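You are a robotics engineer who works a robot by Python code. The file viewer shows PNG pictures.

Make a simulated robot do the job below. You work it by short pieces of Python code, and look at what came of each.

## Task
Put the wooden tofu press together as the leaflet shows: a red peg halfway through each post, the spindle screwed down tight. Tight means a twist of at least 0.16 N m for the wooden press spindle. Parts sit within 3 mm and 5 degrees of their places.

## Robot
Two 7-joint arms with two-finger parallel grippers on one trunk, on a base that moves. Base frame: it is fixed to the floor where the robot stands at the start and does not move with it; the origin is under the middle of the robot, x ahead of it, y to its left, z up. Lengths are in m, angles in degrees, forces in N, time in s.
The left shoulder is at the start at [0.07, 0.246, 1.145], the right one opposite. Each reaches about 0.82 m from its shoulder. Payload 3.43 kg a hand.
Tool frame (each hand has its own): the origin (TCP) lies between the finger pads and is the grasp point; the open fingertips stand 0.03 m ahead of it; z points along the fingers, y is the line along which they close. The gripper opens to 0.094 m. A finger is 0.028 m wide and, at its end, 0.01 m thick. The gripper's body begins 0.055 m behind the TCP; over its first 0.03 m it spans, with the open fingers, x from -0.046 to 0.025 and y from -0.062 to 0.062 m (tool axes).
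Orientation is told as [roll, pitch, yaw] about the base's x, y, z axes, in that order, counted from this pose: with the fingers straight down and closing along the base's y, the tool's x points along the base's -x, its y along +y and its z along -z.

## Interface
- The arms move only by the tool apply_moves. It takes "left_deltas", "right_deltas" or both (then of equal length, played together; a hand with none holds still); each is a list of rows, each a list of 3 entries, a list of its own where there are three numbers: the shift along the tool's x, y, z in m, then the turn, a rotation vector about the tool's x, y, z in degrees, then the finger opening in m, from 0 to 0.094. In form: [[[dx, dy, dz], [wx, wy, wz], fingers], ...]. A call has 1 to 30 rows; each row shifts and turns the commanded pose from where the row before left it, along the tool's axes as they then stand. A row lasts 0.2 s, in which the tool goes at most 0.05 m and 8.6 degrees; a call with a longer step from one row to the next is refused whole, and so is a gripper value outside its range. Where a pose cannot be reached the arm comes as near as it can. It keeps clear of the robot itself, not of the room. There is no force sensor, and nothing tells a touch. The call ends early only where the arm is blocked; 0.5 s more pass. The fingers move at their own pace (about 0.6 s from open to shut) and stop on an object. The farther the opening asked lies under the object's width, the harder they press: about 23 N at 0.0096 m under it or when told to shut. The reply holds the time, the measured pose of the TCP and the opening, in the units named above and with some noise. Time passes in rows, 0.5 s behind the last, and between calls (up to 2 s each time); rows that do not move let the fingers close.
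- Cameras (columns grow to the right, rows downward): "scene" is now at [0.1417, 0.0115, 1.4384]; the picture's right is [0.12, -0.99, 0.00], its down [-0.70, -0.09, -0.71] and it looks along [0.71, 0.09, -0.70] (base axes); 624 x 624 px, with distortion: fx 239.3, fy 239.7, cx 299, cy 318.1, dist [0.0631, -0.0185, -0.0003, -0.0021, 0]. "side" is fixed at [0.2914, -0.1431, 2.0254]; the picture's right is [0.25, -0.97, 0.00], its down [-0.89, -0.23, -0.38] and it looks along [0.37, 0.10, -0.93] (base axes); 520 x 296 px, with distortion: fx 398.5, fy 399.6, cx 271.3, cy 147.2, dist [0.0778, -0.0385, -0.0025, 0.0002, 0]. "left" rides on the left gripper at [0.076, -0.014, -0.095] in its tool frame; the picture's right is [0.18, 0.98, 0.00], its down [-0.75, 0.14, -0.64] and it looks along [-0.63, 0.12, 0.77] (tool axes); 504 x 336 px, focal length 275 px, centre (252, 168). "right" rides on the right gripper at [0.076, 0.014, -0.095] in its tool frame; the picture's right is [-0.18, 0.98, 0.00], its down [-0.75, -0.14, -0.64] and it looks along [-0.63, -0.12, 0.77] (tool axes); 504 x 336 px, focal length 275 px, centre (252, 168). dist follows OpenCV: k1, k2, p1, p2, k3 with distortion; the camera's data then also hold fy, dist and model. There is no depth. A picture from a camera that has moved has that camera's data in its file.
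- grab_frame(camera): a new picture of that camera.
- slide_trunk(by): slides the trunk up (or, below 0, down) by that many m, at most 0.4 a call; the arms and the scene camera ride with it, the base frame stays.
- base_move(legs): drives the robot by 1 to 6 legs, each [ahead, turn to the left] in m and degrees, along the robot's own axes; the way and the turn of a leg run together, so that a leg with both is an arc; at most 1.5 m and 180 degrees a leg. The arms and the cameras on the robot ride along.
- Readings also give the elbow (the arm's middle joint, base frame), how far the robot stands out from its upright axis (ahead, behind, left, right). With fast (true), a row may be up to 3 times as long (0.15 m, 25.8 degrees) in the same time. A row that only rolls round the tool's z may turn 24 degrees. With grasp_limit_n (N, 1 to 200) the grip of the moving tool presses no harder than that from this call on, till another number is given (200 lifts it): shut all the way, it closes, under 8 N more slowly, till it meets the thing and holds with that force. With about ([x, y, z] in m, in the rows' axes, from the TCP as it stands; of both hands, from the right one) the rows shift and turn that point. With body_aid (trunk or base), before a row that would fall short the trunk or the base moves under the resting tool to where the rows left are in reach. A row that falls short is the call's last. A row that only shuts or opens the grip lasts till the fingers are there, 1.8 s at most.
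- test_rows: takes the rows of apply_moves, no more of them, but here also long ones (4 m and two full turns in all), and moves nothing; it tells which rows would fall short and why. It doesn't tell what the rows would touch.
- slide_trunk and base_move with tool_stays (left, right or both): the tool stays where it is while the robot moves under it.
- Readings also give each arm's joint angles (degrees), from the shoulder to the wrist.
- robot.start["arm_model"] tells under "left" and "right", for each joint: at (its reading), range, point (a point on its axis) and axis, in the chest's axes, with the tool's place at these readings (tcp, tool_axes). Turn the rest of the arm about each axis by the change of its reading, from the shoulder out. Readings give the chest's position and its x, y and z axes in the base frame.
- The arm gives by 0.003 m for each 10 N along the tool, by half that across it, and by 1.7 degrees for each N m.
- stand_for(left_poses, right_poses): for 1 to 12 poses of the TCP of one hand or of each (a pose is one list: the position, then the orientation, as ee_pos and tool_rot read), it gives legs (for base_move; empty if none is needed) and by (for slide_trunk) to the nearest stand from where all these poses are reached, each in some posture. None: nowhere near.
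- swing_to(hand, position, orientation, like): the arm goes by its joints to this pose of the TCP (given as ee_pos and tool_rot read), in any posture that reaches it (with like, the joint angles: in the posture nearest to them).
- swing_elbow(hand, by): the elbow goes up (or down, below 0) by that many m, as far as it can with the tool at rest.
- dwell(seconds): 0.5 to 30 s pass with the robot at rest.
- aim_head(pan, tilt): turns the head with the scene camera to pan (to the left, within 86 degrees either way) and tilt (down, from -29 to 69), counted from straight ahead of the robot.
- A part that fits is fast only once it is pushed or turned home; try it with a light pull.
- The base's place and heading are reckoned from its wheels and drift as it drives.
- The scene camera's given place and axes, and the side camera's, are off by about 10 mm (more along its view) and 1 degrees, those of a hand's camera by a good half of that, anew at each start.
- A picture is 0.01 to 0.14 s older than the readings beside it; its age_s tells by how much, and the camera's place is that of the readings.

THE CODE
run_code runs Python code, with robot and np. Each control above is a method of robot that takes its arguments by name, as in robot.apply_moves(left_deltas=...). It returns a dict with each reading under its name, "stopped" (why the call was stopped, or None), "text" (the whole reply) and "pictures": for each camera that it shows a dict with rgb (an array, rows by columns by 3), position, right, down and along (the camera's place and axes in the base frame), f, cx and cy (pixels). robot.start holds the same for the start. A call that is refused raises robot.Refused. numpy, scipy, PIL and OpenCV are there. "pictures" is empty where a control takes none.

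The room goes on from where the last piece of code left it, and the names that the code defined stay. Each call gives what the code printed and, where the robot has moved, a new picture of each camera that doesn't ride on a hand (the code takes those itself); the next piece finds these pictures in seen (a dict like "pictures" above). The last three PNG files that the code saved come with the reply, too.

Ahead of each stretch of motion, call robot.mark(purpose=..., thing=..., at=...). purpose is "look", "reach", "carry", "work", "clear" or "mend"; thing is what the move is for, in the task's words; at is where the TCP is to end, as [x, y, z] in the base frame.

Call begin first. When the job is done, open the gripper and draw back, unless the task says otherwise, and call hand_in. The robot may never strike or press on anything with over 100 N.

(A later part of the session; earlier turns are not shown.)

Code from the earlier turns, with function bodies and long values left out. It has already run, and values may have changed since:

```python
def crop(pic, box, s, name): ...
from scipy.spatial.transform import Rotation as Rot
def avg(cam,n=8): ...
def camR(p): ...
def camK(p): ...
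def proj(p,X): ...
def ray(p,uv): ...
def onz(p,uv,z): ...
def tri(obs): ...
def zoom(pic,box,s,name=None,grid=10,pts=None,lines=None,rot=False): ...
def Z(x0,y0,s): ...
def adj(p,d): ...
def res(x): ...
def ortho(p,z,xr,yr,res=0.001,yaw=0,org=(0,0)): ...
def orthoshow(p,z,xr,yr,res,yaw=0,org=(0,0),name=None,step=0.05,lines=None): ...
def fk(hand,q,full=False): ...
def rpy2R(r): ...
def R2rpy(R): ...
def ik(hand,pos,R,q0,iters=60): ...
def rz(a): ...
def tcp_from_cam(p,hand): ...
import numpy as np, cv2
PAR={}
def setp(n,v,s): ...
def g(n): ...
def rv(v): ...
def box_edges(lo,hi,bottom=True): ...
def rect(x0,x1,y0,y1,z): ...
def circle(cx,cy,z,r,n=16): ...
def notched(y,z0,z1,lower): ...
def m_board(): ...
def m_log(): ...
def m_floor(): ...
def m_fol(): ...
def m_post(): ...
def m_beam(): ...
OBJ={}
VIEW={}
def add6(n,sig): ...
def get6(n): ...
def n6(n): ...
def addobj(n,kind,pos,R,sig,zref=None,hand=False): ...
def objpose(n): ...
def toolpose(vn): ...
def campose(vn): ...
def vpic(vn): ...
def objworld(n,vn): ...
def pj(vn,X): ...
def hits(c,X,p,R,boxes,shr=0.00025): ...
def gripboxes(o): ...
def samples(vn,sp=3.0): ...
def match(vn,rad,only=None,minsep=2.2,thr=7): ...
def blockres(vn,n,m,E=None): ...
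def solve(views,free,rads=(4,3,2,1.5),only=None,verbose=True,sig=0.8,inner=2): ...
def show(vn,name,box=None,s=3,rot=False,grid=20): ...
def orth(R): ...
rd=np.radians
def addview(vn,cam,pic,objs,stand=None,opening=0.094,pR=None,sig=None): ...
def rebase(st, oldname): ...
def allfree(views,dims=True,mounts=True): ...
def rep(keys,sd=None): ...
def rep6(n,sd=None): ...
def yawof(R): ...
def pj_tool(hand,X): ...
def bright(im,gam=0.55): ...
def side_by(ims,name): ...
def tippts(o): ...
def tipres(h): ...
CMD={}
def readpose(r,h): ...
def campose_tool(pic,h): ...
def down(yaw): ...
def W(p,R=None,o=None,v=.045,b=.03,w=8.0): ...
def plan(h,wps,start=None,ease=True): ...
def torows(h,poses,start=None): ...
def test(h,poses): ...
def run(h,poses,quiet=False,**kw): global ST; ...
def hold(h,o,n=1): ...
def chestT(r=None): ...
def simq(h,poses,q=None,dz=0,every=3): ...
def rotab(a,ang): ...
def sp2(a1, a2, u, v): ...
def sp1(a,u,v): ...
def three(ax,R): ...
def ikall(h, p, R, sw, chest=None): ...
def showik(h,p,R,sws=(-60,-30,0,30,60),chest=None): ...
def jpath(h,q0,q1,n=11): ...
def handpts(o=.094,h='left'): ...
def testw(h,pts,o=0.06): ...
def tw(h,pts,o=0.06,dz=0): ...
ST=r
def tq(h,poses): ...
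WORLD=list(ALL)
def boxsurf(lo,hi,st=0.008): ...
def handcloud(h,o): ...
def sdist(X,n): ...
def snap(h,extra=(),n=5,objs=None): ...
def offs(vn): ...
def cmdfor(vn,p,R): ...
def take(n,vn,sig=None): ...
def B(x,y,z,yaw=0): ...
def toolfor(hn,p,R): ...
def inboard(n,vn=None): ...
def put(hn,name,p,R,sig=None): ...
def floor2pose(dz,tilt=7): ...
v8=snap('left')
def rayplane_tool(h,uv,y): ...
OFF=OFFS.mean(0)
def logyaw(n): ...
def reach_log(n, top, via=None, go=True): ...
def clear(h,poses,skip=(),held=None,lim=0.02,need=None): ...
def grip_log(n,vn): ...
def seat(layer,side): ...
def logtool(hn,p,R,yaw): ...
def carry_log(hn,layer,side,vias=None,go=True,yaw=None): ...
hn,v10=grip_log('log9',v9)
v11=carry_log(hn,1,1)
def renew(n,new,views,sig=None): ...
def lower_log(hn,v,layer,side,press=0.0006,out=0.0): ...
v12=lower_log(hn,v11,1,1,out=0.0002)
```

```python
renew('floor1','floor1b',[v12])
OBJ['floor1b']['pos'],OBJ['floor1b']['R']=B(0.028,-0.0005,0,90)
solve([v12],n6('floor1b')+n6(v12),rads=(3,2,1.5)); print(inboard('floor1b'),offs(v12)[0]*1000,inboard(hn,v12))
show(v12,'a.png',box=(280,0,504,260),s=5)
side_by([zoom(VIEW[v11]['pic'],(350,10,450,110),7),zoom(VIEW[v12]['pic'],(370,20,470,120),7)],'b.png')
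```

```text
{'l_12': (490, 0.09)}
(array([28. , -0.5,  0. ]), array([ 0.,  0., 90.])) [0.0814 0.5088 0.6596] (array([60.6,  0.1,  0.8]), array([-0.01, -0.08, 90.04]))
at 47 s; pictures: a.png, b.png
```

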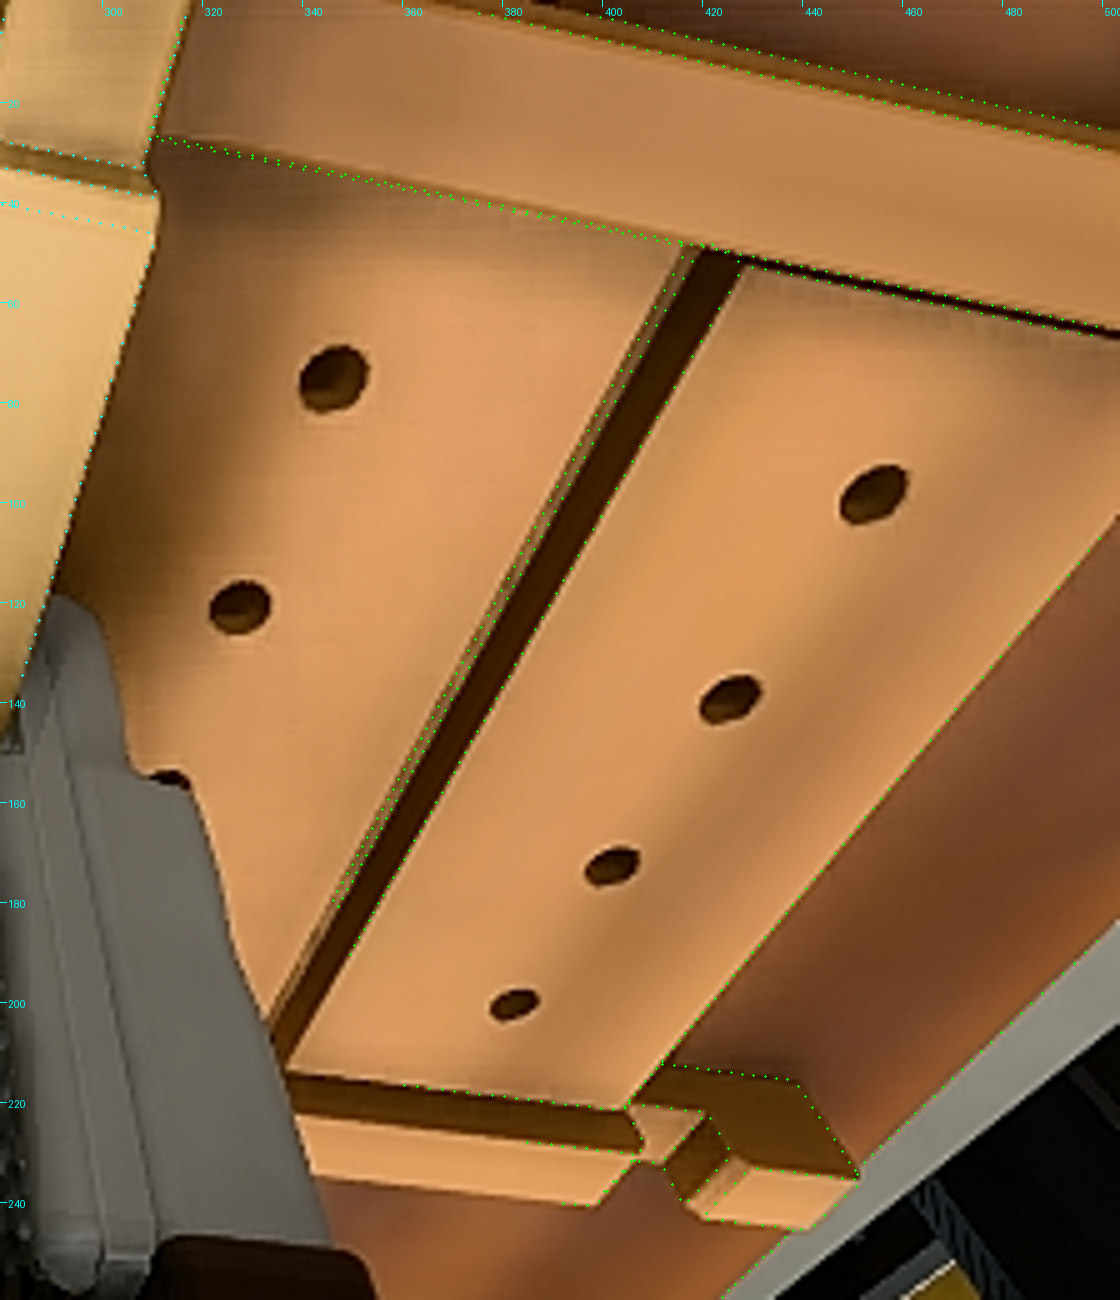

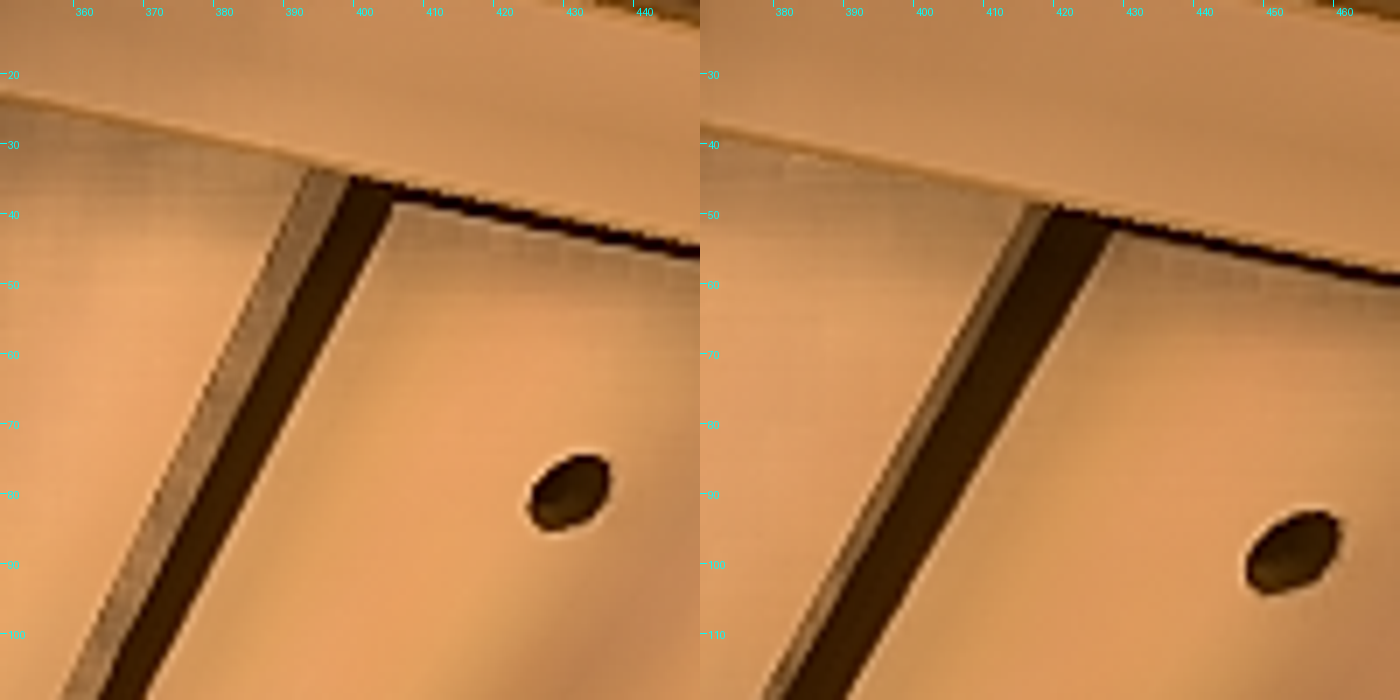

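```python
def release_log(hn,v,name):
    p,R=objworld(hn,v); put(hn,name,p,R,[.0007,.0007,.0007,rd(.7),rd(.3),rd(.4)])
    c0,R0_=CMD['left']; robot.mark(purpose='clear',thing='log',at=[float(x) for x in c0])
    return [(c0,R0_,0.026)]
def reach_log(n,top,pre=(),vias=None,go=True,yaw=None):
    p,R=objpose(n); y=yaw if yaw is not None else logyaw(n); c0=CMD['left'][0]; y0=R2rpy(CMD['left'][1])[2]
    zt=max(objpose('board')[0][2]+top+0.03+0.02,0.925)
    hov=np.array([p[0],p[1],0.906])-OFF
    vias=vias or ([(0.66,0.17),(0.745,0.345)] if p[0]>0.78 else [(min(p[0]+0.02,0.67),0.17)])
    wp=[W([c0[0],c0[1],zt],None,0.026,v=.022,b=.01)]
    for i,q in enumerate(vias): wp.append(W([*q,zt if i==0 else 0.93],down(y0+(y-y0)*min(1,(i+2)/(len(vias)+1)*.85)),b=.1))
    wp+=[W([hov[0],hov[1],0.92],down(y),b=.03),W(hov,v=.025)]
    ps=list(pre)+plan('left',wp)
    clear('left',ps,lim=.012,need=3); t_=tq('left',ps); print(len(ps),t_); assert t_.startswith('every')
    if not go: return
    robot.mark(purpose='reach',thing='log',at=[float(x) for x in hov])
    run('left',ps); print('elbow',ST['left_elbow'])
    vn=snap('left'); p0=objpose(n)[0]
    solve([vn],n6(vn),rads=(4,3,2))
    solve([x for x in VIEW if n in VIEW[x]['objs']],n6(vn)+n6(n),rads=(2,1.5),verbose=False)
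    print('off',offs(vn)[0]*1000,'log moved',(objpose(n)[0]-p0)*1000,'yaw',logyaw(n)); return vn
def let_go(hn,v,name):
    run('left',release_log(hn,v,name),quiet=True)
let_go(hn,v12,'L1f')
va=reach_log('log8',0.036)
hn,vb=grip_log('log8',va)
vc=carry_log(hn,1,-1); show(vb,'a.png',s=2); show(vc,'b.png')
```

```text
clearance {'hand/floor1b': (9.4, 0), 'hand/L1f': (6.9, 0)}
15 every row is in reach
t 51.0 left [0.8364 0.375  0.9049] err mm [ 0.7  0.4 -1.6] deg [-0.22  0.05 -0.06] open 0.0264 q [42.8, 96.2, 107.2, 69.9, 84.9, 75.6, -92.5] chest z 1.2262 
elbow [0.5311, 0.3799, 1.2344]
l_13 reading-cmd [ 0.7  0.4 -1.6] cam-cmd [-0.8  1.7  0.4] [-0.26  0.22 -0.14]
{'l_13': (956, 0.26)}
off [-0.3075  0.8531 -0.6171] log moved [-0.0332  0.0552  0.    ] yaw 102.81500947557235
clearance {'hand/log7': (3.1, 3), 'hand/log8': (6.5, 1)}
t 52.8 left [0.8379 0.375  0.869 ] err mm [ 1.8  0.4 -1.4] deg [-0.22  0.05 -0.02] open 0.0114 q [42.5, 92.2, 103.8, 66.0, 87.5, 71.1, -92.2] chest z 1.2262 
l_14 reading-cmd [ 1.8  0.4 -1.4] cam-cmd [0.9 1.  1.4] [-0.27  0.17  0.04]
{'l_14': (601, 0.27)}
log8_h [-0.4 -0.5 46.3]
log8_h [-0.28 -0.03  0.5 ] [ 0.37 -0.12  0.1 ] 
off [-0.0762  0.4634 -0.2628]
clearance {'hand/log7': (13.4, 0), 'load/tray': (4.5, 0), 'load/L1f': (14.5, 10), 'load/board': (6.9, 16), 'load/floor2b': (13.1, 16)}
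17 every row is in reach
t 56.9 left [ 0.584  -0.0804  0.9192] err mm [ 0.7 -0.1 -0.9] deg [-0.4   0.14 -0.17] open 0.0114 q [45.0, 58.5, 116.2, 126.6, 28.4, 111.3, -15.5] chest z 1.2236 
elbow [0.6024, 0.2575, 1.1094]
l_15 reading-cmd [ 0.7 -0.1 -0.9] cam-cmd [-1.1  0.5  0.1] [-0.26  0.22 -0.21]
{'l_15': (807, 0.14)}
log8_h [-0.13 -0.03  0.1 ] [ 0.23 -0.01  0.03] 
off [-0.0218  0.7193 -0.2733] log in board frame (array([-61.9,  -0.1,  24.6]), array([ 0.38,  0.36, 89.88]))
at 57 s; pictures: scene, side, a.png, b.png
```

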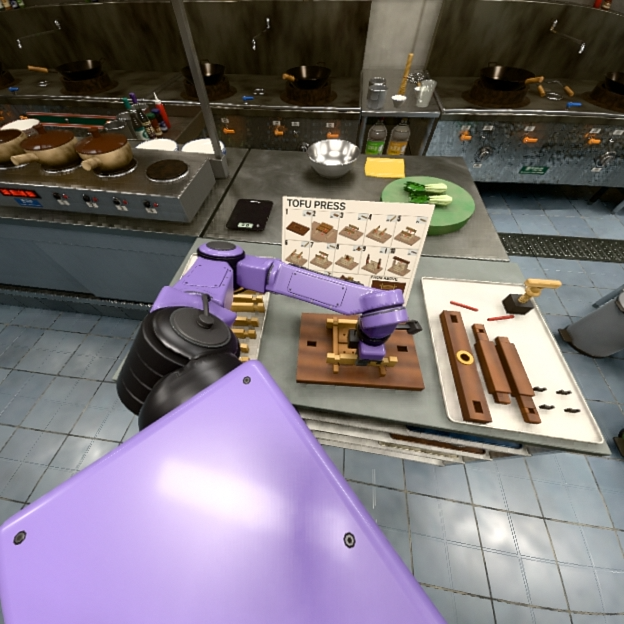

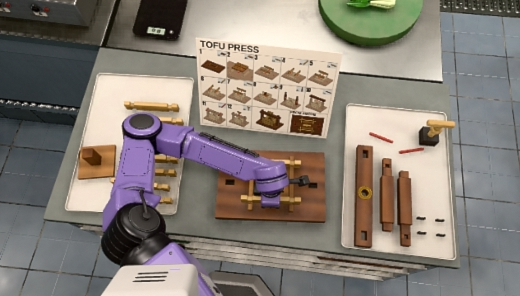

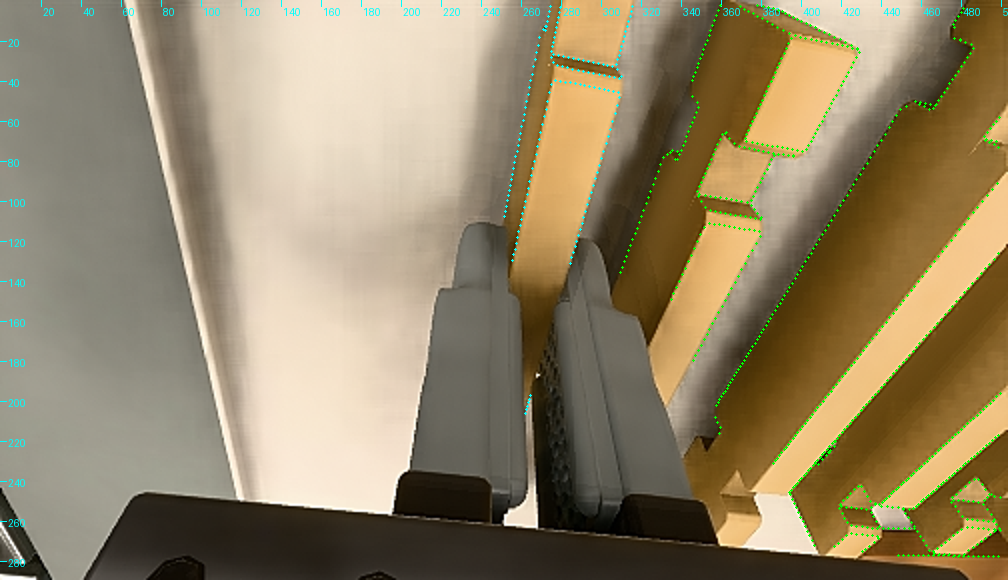

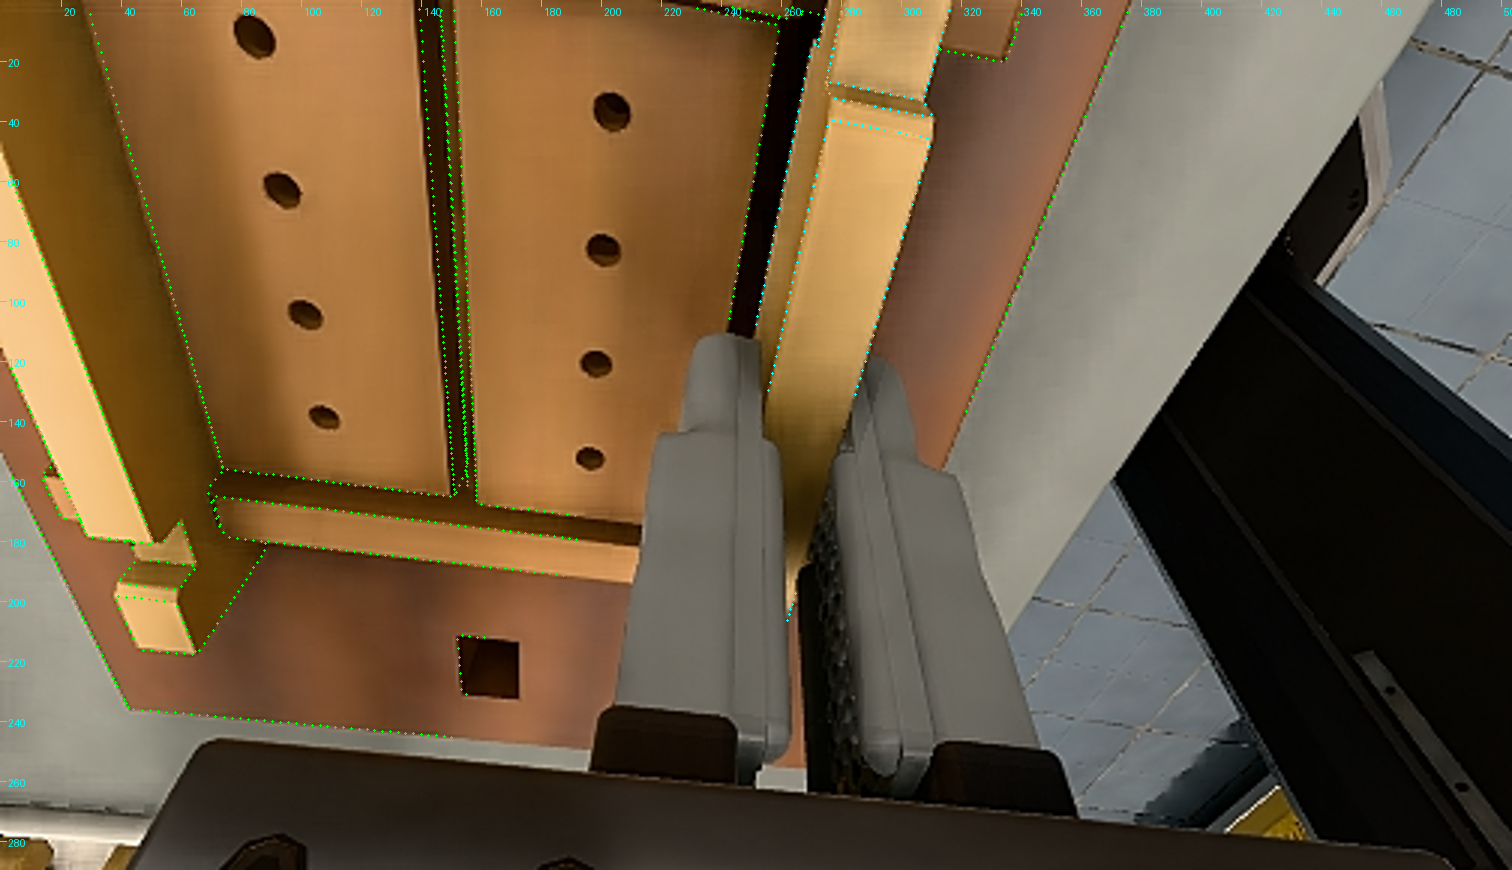

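```python
vd=lower_log(hn,vc,1,-1); show(vd,'a.png',s=2)
def seated(hn,v,layer,tol=1.8):
    p,a=inboard(hn,v); assert abs(p[2]-(layer-1)*17.9)<tol+0.15*layer and abs(a[0])<1.5 and abs(a[1])<1.2,(p,a)
seated(hn,vd,1)
let_go(hn,vd,'L1n')
va=reach_log('log7',0.036)
hn,vb=grip_log('log7',va)
vc=carry_log(hn,2,-1); show(vc,'b.png')
```

```text
t 58.4 left [ 0.584  -0.0802  0.8955] err mm [0.5 0.2 0.5] deg [-0.11  0.07 -0.19] open 0.0114 q [43.6, 57.4, 114.1, 124.4, 26.6, 108.6, -14.5] chest z 1.2236 
l_16 reading-cmd [0.5 0.2 0.5] cam-cmd [-0.4  0.8  1.7] [-0.11  0.04 -0.28]
{'l_16': (735, 0.18)}
log8_h [-0.22  0.    0.23] [ 0.19 -0.1   0.06] 
off [0.2533 0.1897 1.2876] log in board frame (array([-61.2,  -0.4,   0.9]), array([-0.05, -0.1 , 89.78])) seat z 0.0
clearance {'hand/floor2b': (9.5, 0), 'hand/L1n': (6.7, 0)}
15 every row is in reach
t 62.9 left [0.7968 0.3879 0.9056] err mm [ 1.7  1.  -0.9] deg [ 0.08  0.12 -0.1 ] open 0.0263 q [38.8, 104.7, 104.2, 80.2, 91.8, 67.7, -89.4] chest z 1.2258 
elbow [0.5074, 0.3927, 1.2672]
l_17 reading-cmd [ 1.7  1.  -0.9] cam-cmd [-0.6  1.6 -1.2] [-0.03  0.07 -0.05]
{'l_17': (868, 0.28)}
off [ 0.0758  1.1211 -0.7513] log moved [0.188  0.1666 0.    ] yaw 102.61883615652337
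clearance {'hand/log7': (6.2, 1)}
t 65.0 left [0.798  0.3878 0.868 ] err mm [ 2.4  1.  -2.4] deg [0.05 0.22 0.08] open 0.0116 q [39.3, 100.3, 100.5, 76.6, 93.2, 63.6, -88.8] chest z 1.2258 
l_18 reading-cmd [ 2.4  1.  -2.4] cam-cmd [-0.   0.2 -0.8] [-0.11  0.15  0.1 ]
{'l_18': (571, 0.29)}
log7_h [ 0.1 -0.2 45.7]
log7_h [-0.69 -0.08  0.62] [0.32 0.04 0.13] 
off [ 0.2026  1.0718 -0.9105]
clearance {'load/tray': (5.3, 0), 'load/L1f': (6.8, 18), 'load/L1n': (6.8, 18)}
19 every row is in reach
t 69.4 left [ 0.6562 -0.126   0.9372] err mm [ 0.1 -0.3 -0.4] deg [-0.17 -0.23  0.21] open 0.0116 q [57.1, 50.3, 112.0, 108.7, 32.1, 113.2, -114.4] chest z 1.2265 
elbow [0.6241, 0.2075, 1.1242]
l_19 reading-cmd [ 0.1 -0.3 -0.4] cam-cmd [0.1 1.8 0.7] [-0.04 -0.23  0.13]
{'l_19': (903, 0.16)}
log7_h [-0.8   0.11  0.65] [ 0.17 -0.16 -0.03] 
off [0.1135 1.2107 0.0665] log in board frame (array([ -0. , -60.3,  42.5]), array([ 0.01, -0.4 ,  0.25]))
at 69 s; pictures: scene, side, a.png, b.png
```

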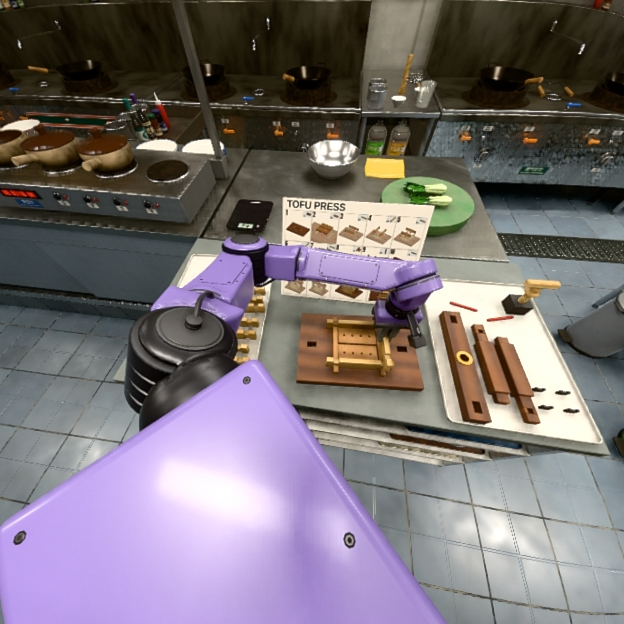

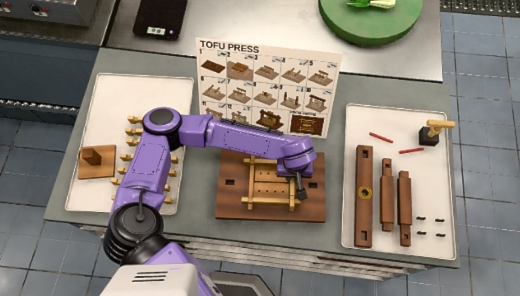

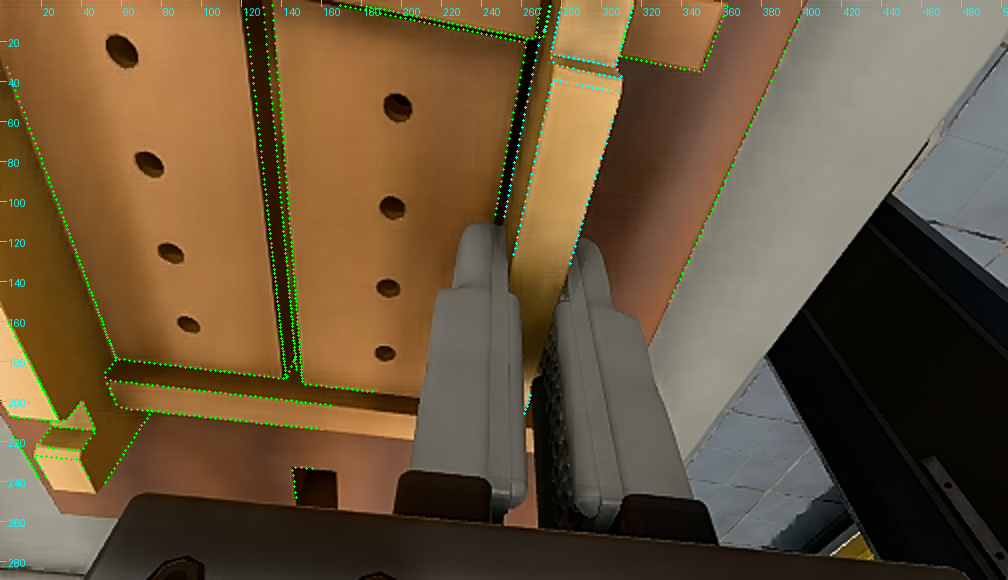

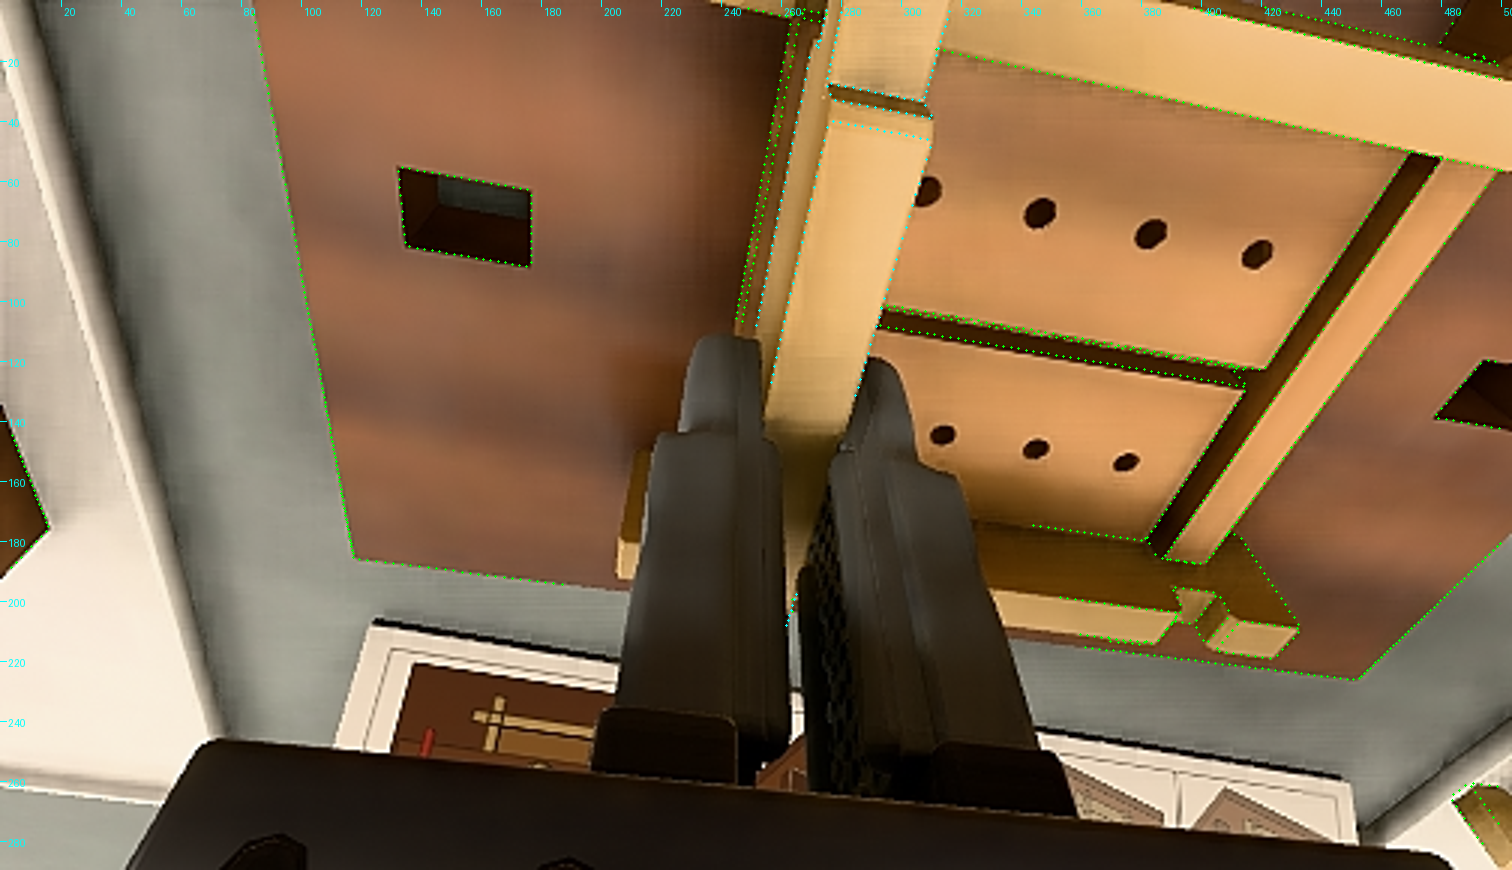

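```python
vd=lower_log(hn,vc,2,-1); show(vd,'a.png',s=2)
seated(hn,vd,2)
let_go(hn,vd,'L2r')
va=reach_log('log6',0.054)
hn,vb=grip_log('log6',va)
vc=carry_log(hn,2,1); show(vc,'b.png')
```

```text
t 71.0 left [ 0.6571 -0.1257  0.9128] err mm [0.6 0.4 0.1] deg [-0.19 -0.23 -0.19] open 0.0116 q [54.9, 49.8, 111.2, 107.0, 32.0, 109.4, -113.9] chest z 1.2265 
l_20 reading-cmd [0.6 0.4 0.1] cam-cmd [-0.   0.6  1.6] [-0.15 -0.22 -0.26]
{'l_20': (842, 0.15)}
log7_h [-0.91  0.1   0.63] [ 0.14 -0.31 -0.  ] 
off [-0.2445  0.9846  1.262 ] log in board frame (array([ -0.3, -61.1,  18.7]), array([-0.07, -0.24, -0.35])) seat z 17.9
clearance {'hand/L2r': (5.8, 0)}
18 every row is in reach
t 76.0 left [0.7502 0.3549 0.9052] err mm [ 0.3 -0.4 -1.3] deg [-0.05 -0.22 -0.3 ] open 0.0268 q [45.0, 111.9, 97.5, 96.1, 87.2, 63.4, -78.7] chest z 1.2262 
elbow [0.4758, 0.4026, 1.2863]
l_21 reading-cmd [ 0.3 -0.4 -1.3] cam-cmd [-0.   0.  -0.1] [ 0.01 -0.01 -0.27]
{'l_21': (873, 0.21)}
off [ 0.155   0.5031 -0.3237] log moved [ 0.0551 -0.0721  0.    ] yaw 102.7735633931804
clearance {'hand/log5': (6.1, 3), 'hand/log6': (6.4, 1)}
t 77.8 left [0.7508 0.355  0.8703] err mm [ 0.7 -0.3  0.1] deg [-0.08 -0.12  0.03] open 0.0115 q [45.7, 107.5, 93.1, 92.9, 87.6, 58.9, -76.7] chest z 1.2262 
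l_22 reading-cmd [ 0.7 -0.3  0.1] cam-cmd [-0.9  0.4 -0.5] [-0.01  0.02  0.15]
{'l_22': (594, 0.26)}
log6_h [-0.1 -0.5 46.2]
log6_h [-0.15  0.04  0.24] [ 0.04 -0.18  0.13] 
off [-0.0697  0.3703 -0.2639]
clearance {'load/tray': (5.0, 0), 'load/L1f': (6.7, 15), 'load/L1n': (6.4, 15)}
16 every row is in reach
t 81.6 left [ 0.63   -0.0052  0.9386] err mm [1.8 1.3 1. ] deg [-0.03 -0.03 -0.1 ] open 0.0115 q [44.3, 76.0, 119.6, 129.2, 41.0, 102.2, -111.9] chest z 1.2266 
elbow [0.5805, 0.3242, 1.1669]
l_23 reading-cmd [1.8 1.3 1. ] cam-cmd [-1.1  1.8  0.9] [-0.07 -0.03 -0.07]
{'l_23': (924, 0.19)}
log6_h [-0.34  0.04  0.02] [ 0.03 -0.53  0.06] 
off [-0.2421  0.9579  1.087 ] log in board frame (array([-0.5, 61.6, 43.7]), array([-0.04, -0.34,  0.02]))
at 82 s; pictures: scene, side, a.png, b.png
```

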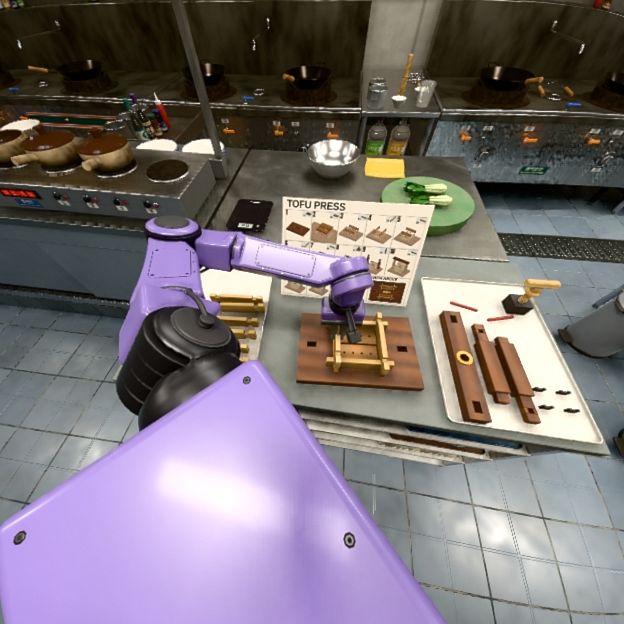

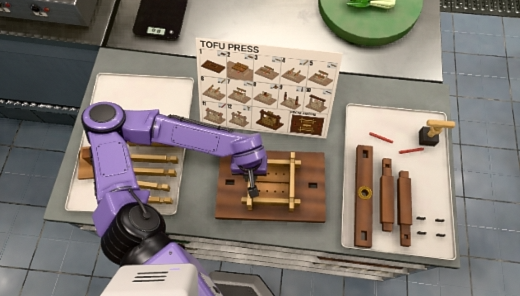

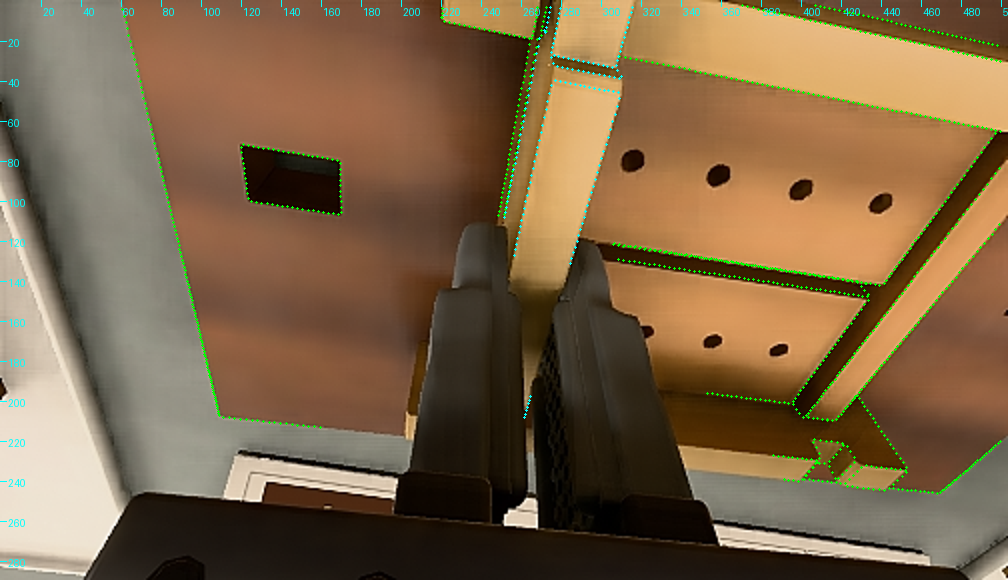

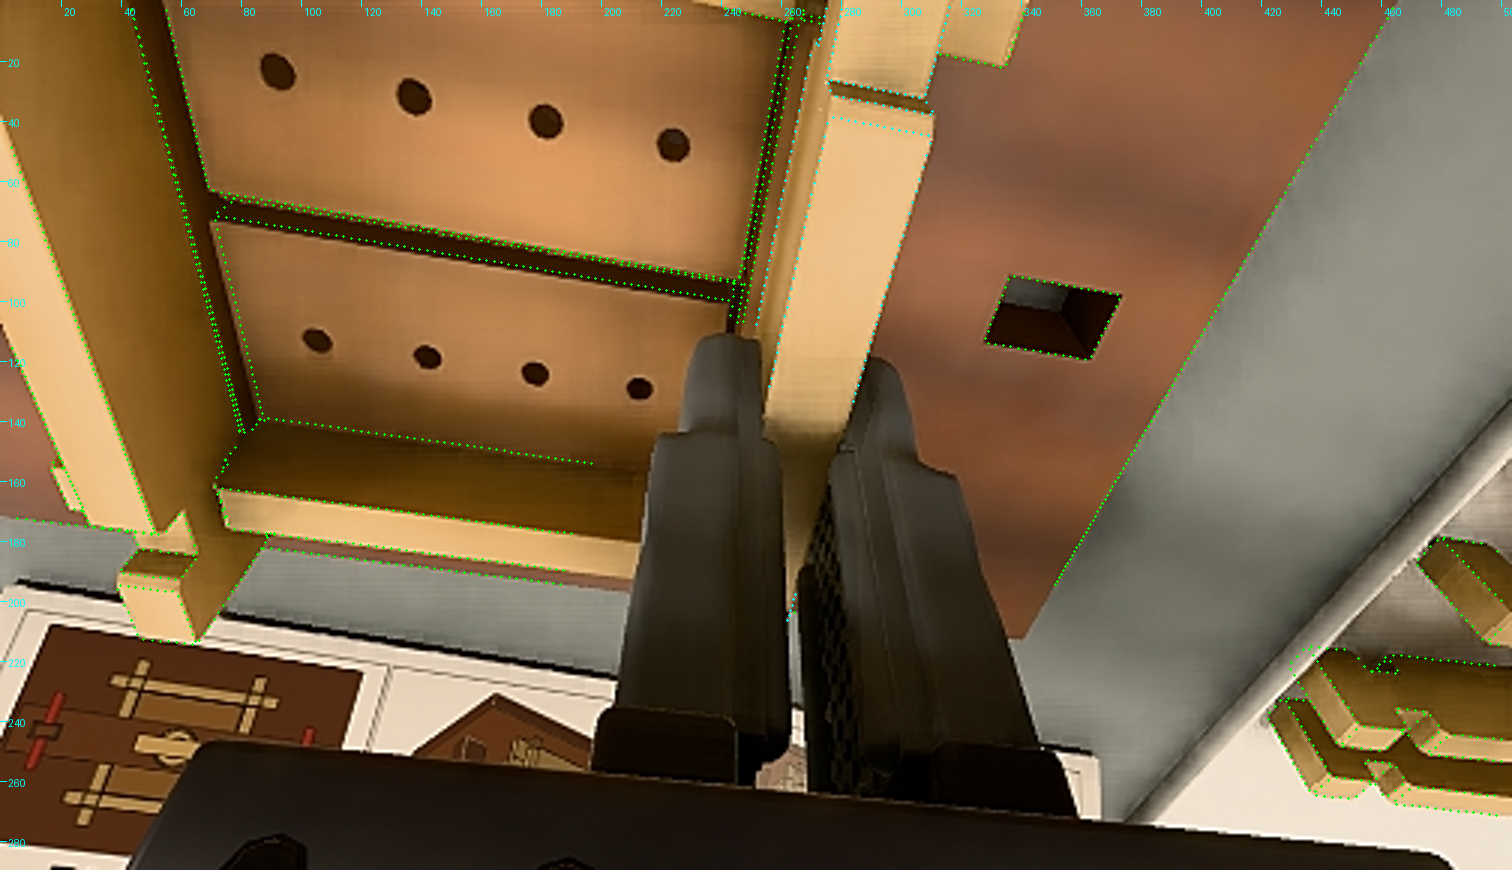

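```python
PAR['floor1b.y']-=0.001
solve([x for x in VIEW if 'floor1b' in VIEW[x]['objs']],n6('floor1b'),rads=(3,2,1.5),verbose=False); print('floor1',inboard('floor1b'))
solve([x for x in VIEW if 'floor2b' in VIEW[x]['objs']],n6('floor2b'),rads=(2,1.5),verbose=False); print('floor2',inboard('floor2b'))
OFFS=np.array([offs(x)[0] for x in VIEW if 'cmd' in VIEW[x]]); OFF=np.median(OFFS,0); print(OFF*1000,OFFS.std(0)*1000)
vd=lower_log(hn,vc,2,1); show(vd,'a.png',s=2)
seated(hn,vd,2)
let_go(hn,vd,'L2l')
va=reach_log('log5',0.054); show(va,'b.png',s=2)
p5,R5=objpose('log5'); print(R5.T@(objpose('log4')[0]-p5))
```

```text
floor1 (array([28.4, -1.3,  0.7]), array([ 0.69, -0.05, 90.05]))
floor2 (array([-26.9,   0.1,   0.5]), array([-0.26, -0.19, 89.91]))
[ 0.2026  0.7767 -0.3038] [0.4089 0.3696 0.7107]
t 83.3 left [ 0.6303 -0.0057  0.9142] err mm [1.4 1.1 2.4] deg [-0.05 -0.49 -0.15] open 0.0115 q [42.5, 74.9, 117.4, 127.3, 39.6, 98.2, -110.4] chest z 1.2267 
l_24 reading-cmd [1.4 1.1 2.4] cam-cmd [-0.5  2.2  3.7] [-0.07 -0.46 -0.16]
{'l_24': (843, 0.17)}
log6_h [-0.25 -0.03  0.13] [ 0.13 -0.39  0.07] 
off [-0.5522  0.9357  2.4951] log in board frame (array([-0.2, 61. , 19.2]), array([-0.3 , -0.28, -0.03])) seat z 17.9
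clearance {'hand/L2l': (5.9, 0)}
17 every row is in reach
t 87.9 left [0.7094 0.3467 0.9064] err mm [1.9 1.3 0.1] deg [-0.24  0.15  0.14] open 0.0262 q [46.6, 117.9, 93.6, 105.9, 85.7, 59.8, -73.6] chest z 1.2254 
elbow [0.4512, 0.4102, 1.3015]
l_25 reading-cmd [1.9 1.3 0.1] cam-cmd [1.  2.1 1.7] [-0.21  0.24  0.02]
{'l_25': (835, 0.24)}
off [1.387  0.8865 0.8391] log moved [-0.1025 -0.1105  0.    ] yaw 102.77566012955516
[-0.0101  0.0333  0.    ]
at 88 s; pictures: scene, side, a.png, b.png
```

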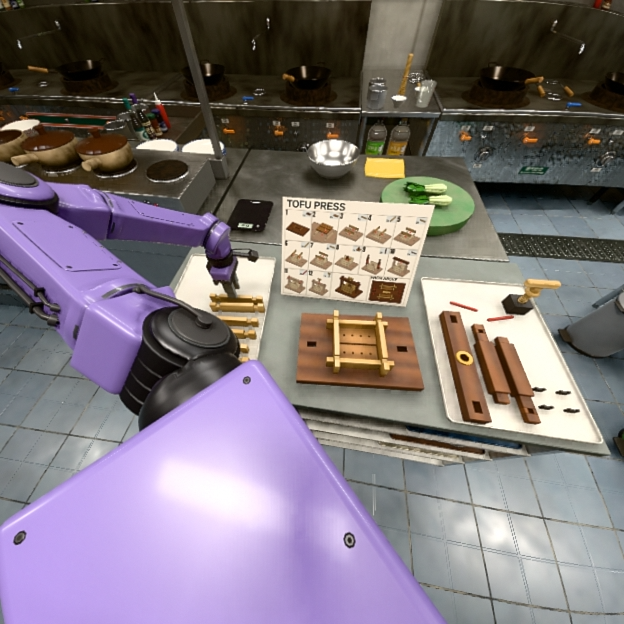

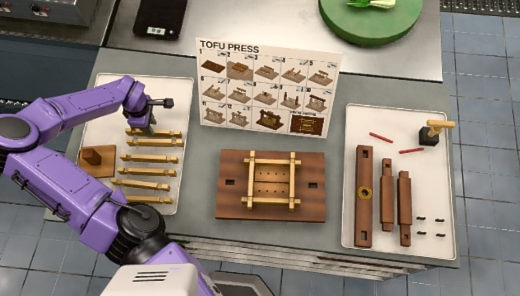

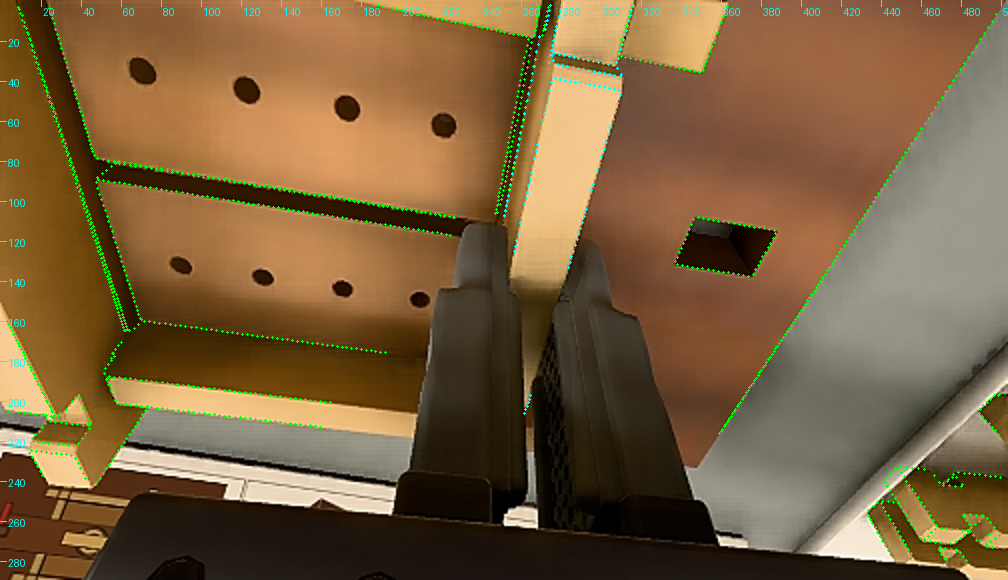

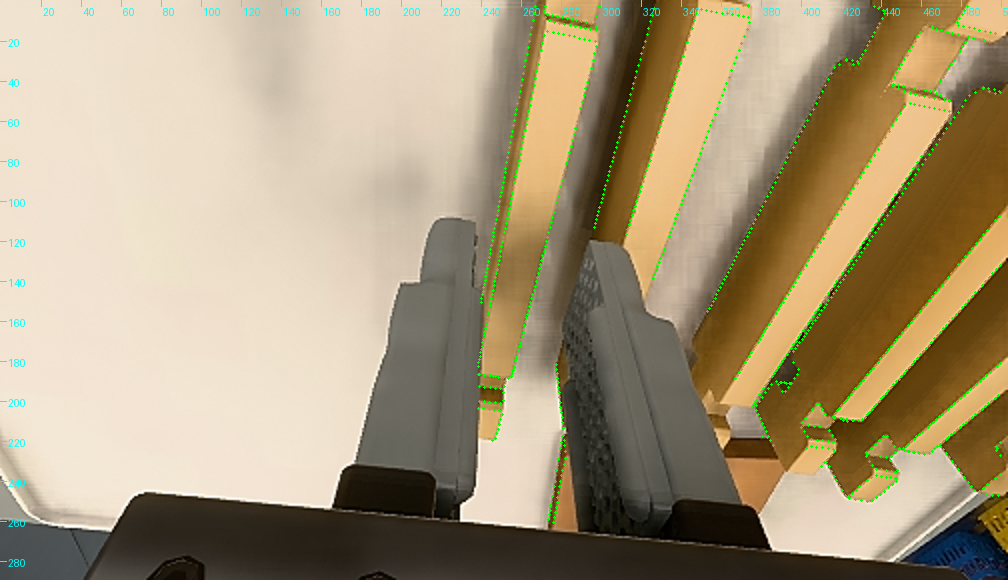

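```python
def seatz(layer): return 0.0006+0.01815*(layer-1)
def seat(layer,side):
    s=g('s'); z=seatz(layer)
    return B(side*s,0,z,90) if layer%2 else B(0,side*s,z,0)
def seated(hn,v,layer,tol=1.6):
    p,a=inboard(hn,v); assert abs(p[2]-seatz(layer)*1000)<tol+0.1*layer and abs(a[0])<1.5 and abs(a[1])<1.2,(p,a)
def grip_log(n,vn,o=None,h=0.046):
    p,R=objpose(n); gp=p+[0,0,h]-(offs(vn)[0]+OFF)/2; y0=R2rpy(CMD['left'][1])[2]; y=logyaw(n); y+=180*round((y0-y)/180); gR=down(y)
    ps=plan('left',[W(gp,gR,o,v=.014)]); clear('left',ps,lim=.008,need=2.5)
    robot.mark(purpose='reach',thing='log',at=[float(x) for x in gp])
    run('left',ps+[(gp,gR,ps[-1][2]),(gp,gR,0.002)])
    assert 0.008<ST['left_opening']<0.0135
    v=snap('left'); VIEW[v]['skip']=[n]; solve([v],n6(v),rads=(3,2,1.5))
    hn=take(n,v,[.0007,.0003,.0007,rd(.3),rd(.5),rd(.3)]); VIEW[v]['objs']=WORLD+[hn]
    OBJ[hn]['pos'][1]=0; e=OBJ[hn]['R']; x=e[:,0].copy(); x[1]=0; x/=np.linalg.norm(x); y=np.array([0,np.sign(e[1,1]),0.]); OBJ[hn]['R']=np.c_[x,y,np.cross(x,y)]
    solve([v],n6(hn),rads=(3,2,1.5),verbose=False); rep6(hn); print('off',offs(v)[0]*1000); return hn,v
hn,vb=grip_log('log5',va,o=0.022,h=0.0475); show(vb,'a.png',s=2)
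vc=carry_log(hn,3,1); show(vc,'b.png')
```

```text
clearance {'hand/log4': (3.7, 3), 'hand/log5': (4.0, 3)}
t 89.6 left [0.7093 0.3458 0.8704] err mm [ 2.5  0.6 -0.6] deg [-0.14  0.17  0.02] open 0.0113 q [47.4, 113.4, 88.9, 103.0, 84.9, 55.1, -71.0] chest z 1.2254 
l_26 reading-cmd [ 2.5  0.6 -0.6] cam-cmd [0.  0.9 1.3] [-0.15  0.33 -0.02]
{'l_26': (501, 0.24)}
log5_h [-0.4  0.1 47. ]
log5_h [0.59 0.05 0.21] [ 0.17 -0.23 -0.09] 
off [ 1.1664  0.6076 -0.2716]
clearance {'hand/log4': (10.8, 0), 'load/tray': (4.7, 0), 'load/L2r': (7.3, 13), 'load/L2l': (6.8, 13)}
14 every row is in reach
t 93.0 left [ 0.7031 -0.0504  0.9568] err mm [ 0.8  1.  -0.4] deg [ 0.19 -0.13 -0.08] open 0.0031 q [52.5, 63.7, 120.1, 111.5, 37.6, 111.6, -34.6] chest z 1.2253 
elbow [0.6071, 0.2737, 1.1437]
l_27 reading-cmd [ 0.8  1.  -0.4] cam-cmd [-1.3  1.8  0.2] [ 0.1   0.04 -0.16]
{'l_27': (725, 0.11)}
log5_h [ 0.36 -0.08  0.09] [-0.07 -0.14 -0.04] 
off [0.1032 1.3841 0.1841] log in board frame (array([61.3,  0.9, 61.5]), array([ 0.25, -0.04, 89.84]))
at 93 s; pictures: scene, side, a.png, b.png
```

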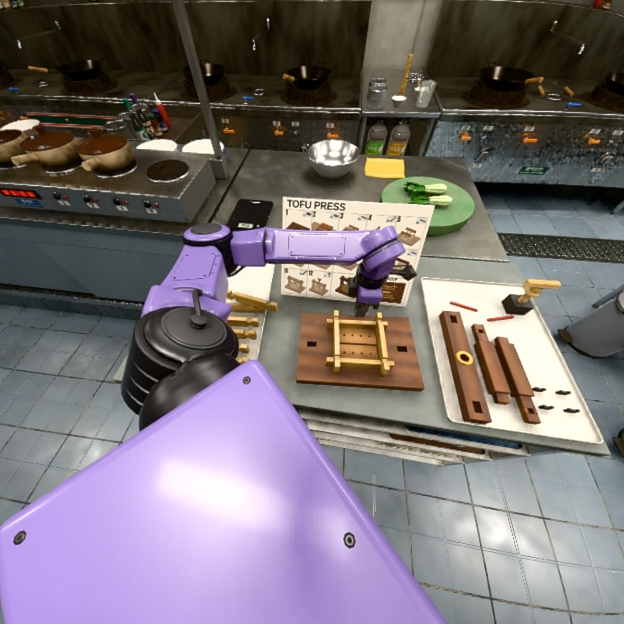

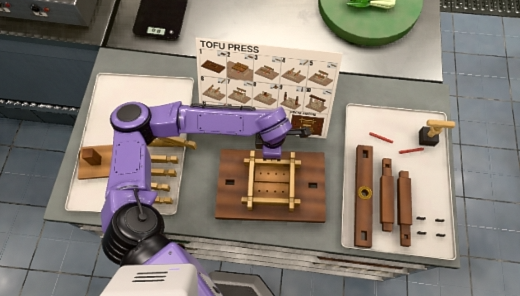

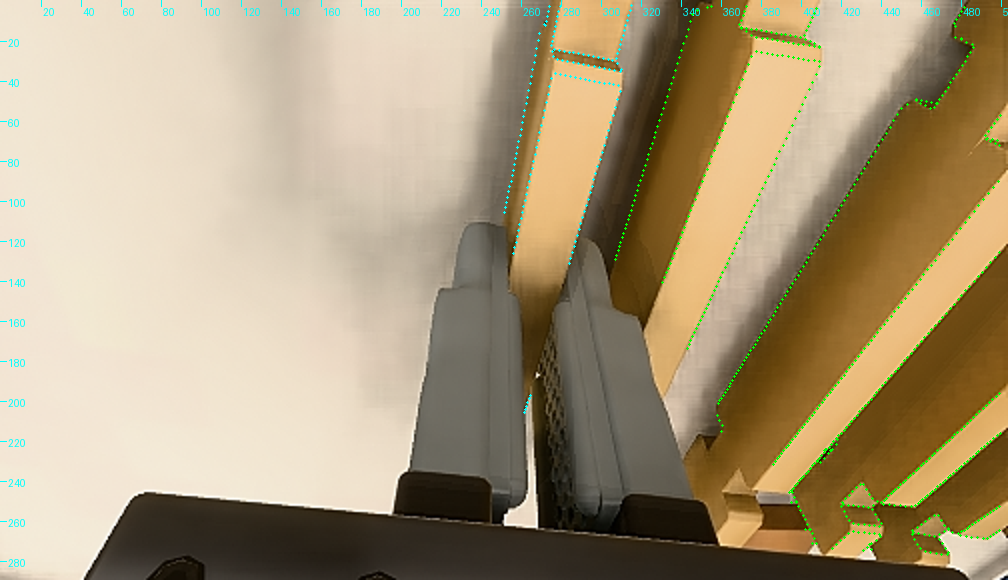

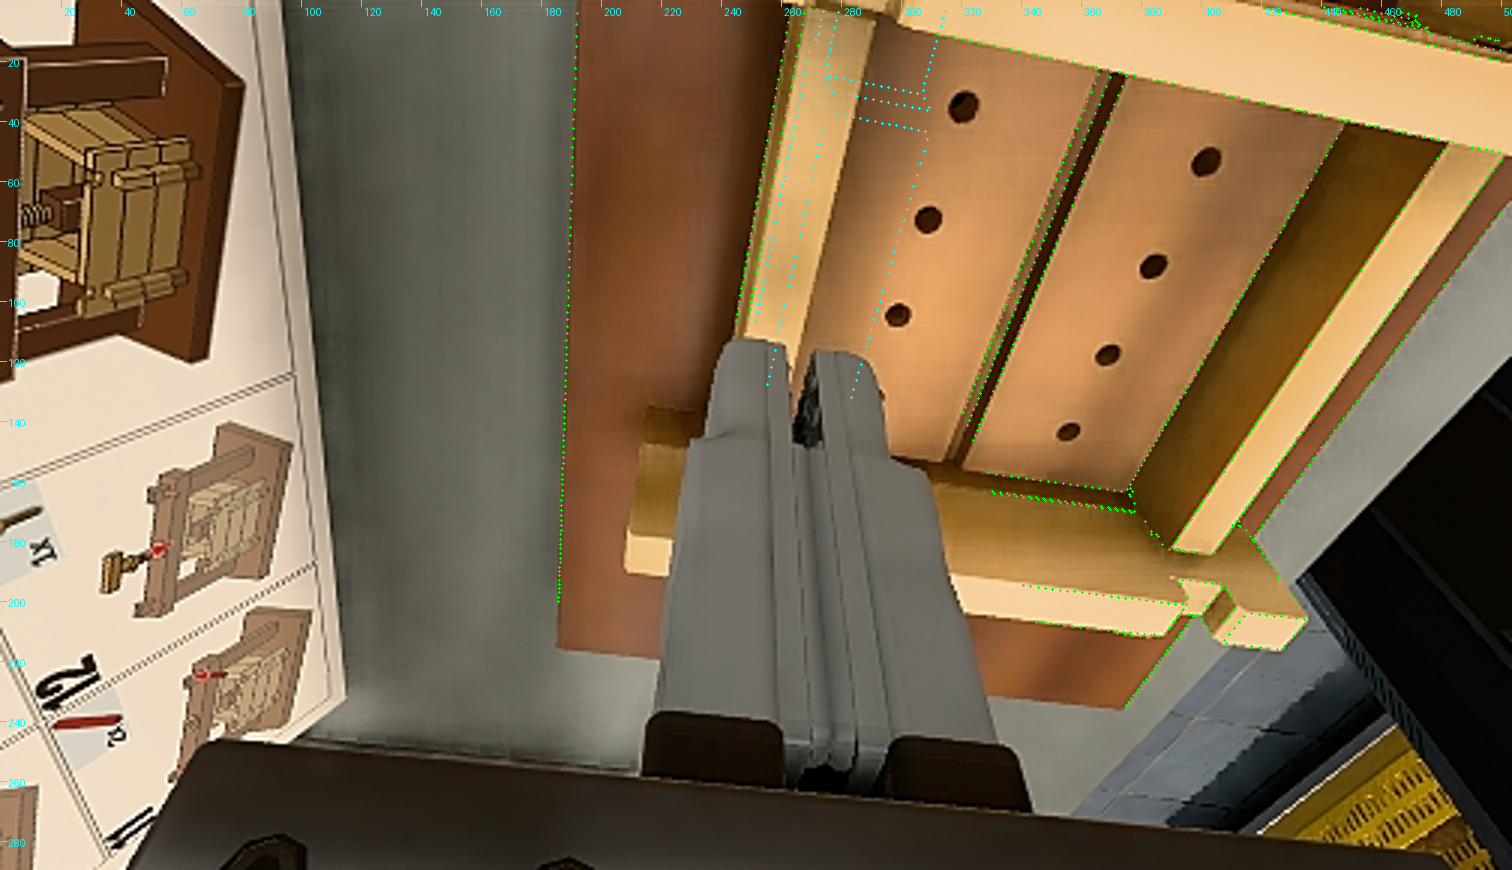

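```python
VIEW[vc]['objs'].remove(hn)
ps_,_=avg('scene',8); pd_,_=avg('side',8)
addview('scene3','scene',ps_,WORLD,sig=[.001]*3+[rd(.1)]*3); addview('side3','side',pd_,WORLD,'st0')
zoom(ps_,(205,260,305,370),10,'a.png'); zoom(pd_,(130,115,220,215),10,'b.png')
show('scene3','c.png',box=(205,260,405,400),s=7)
```

```text
at 93 s; pictures: a.png, b.png, c.png
```

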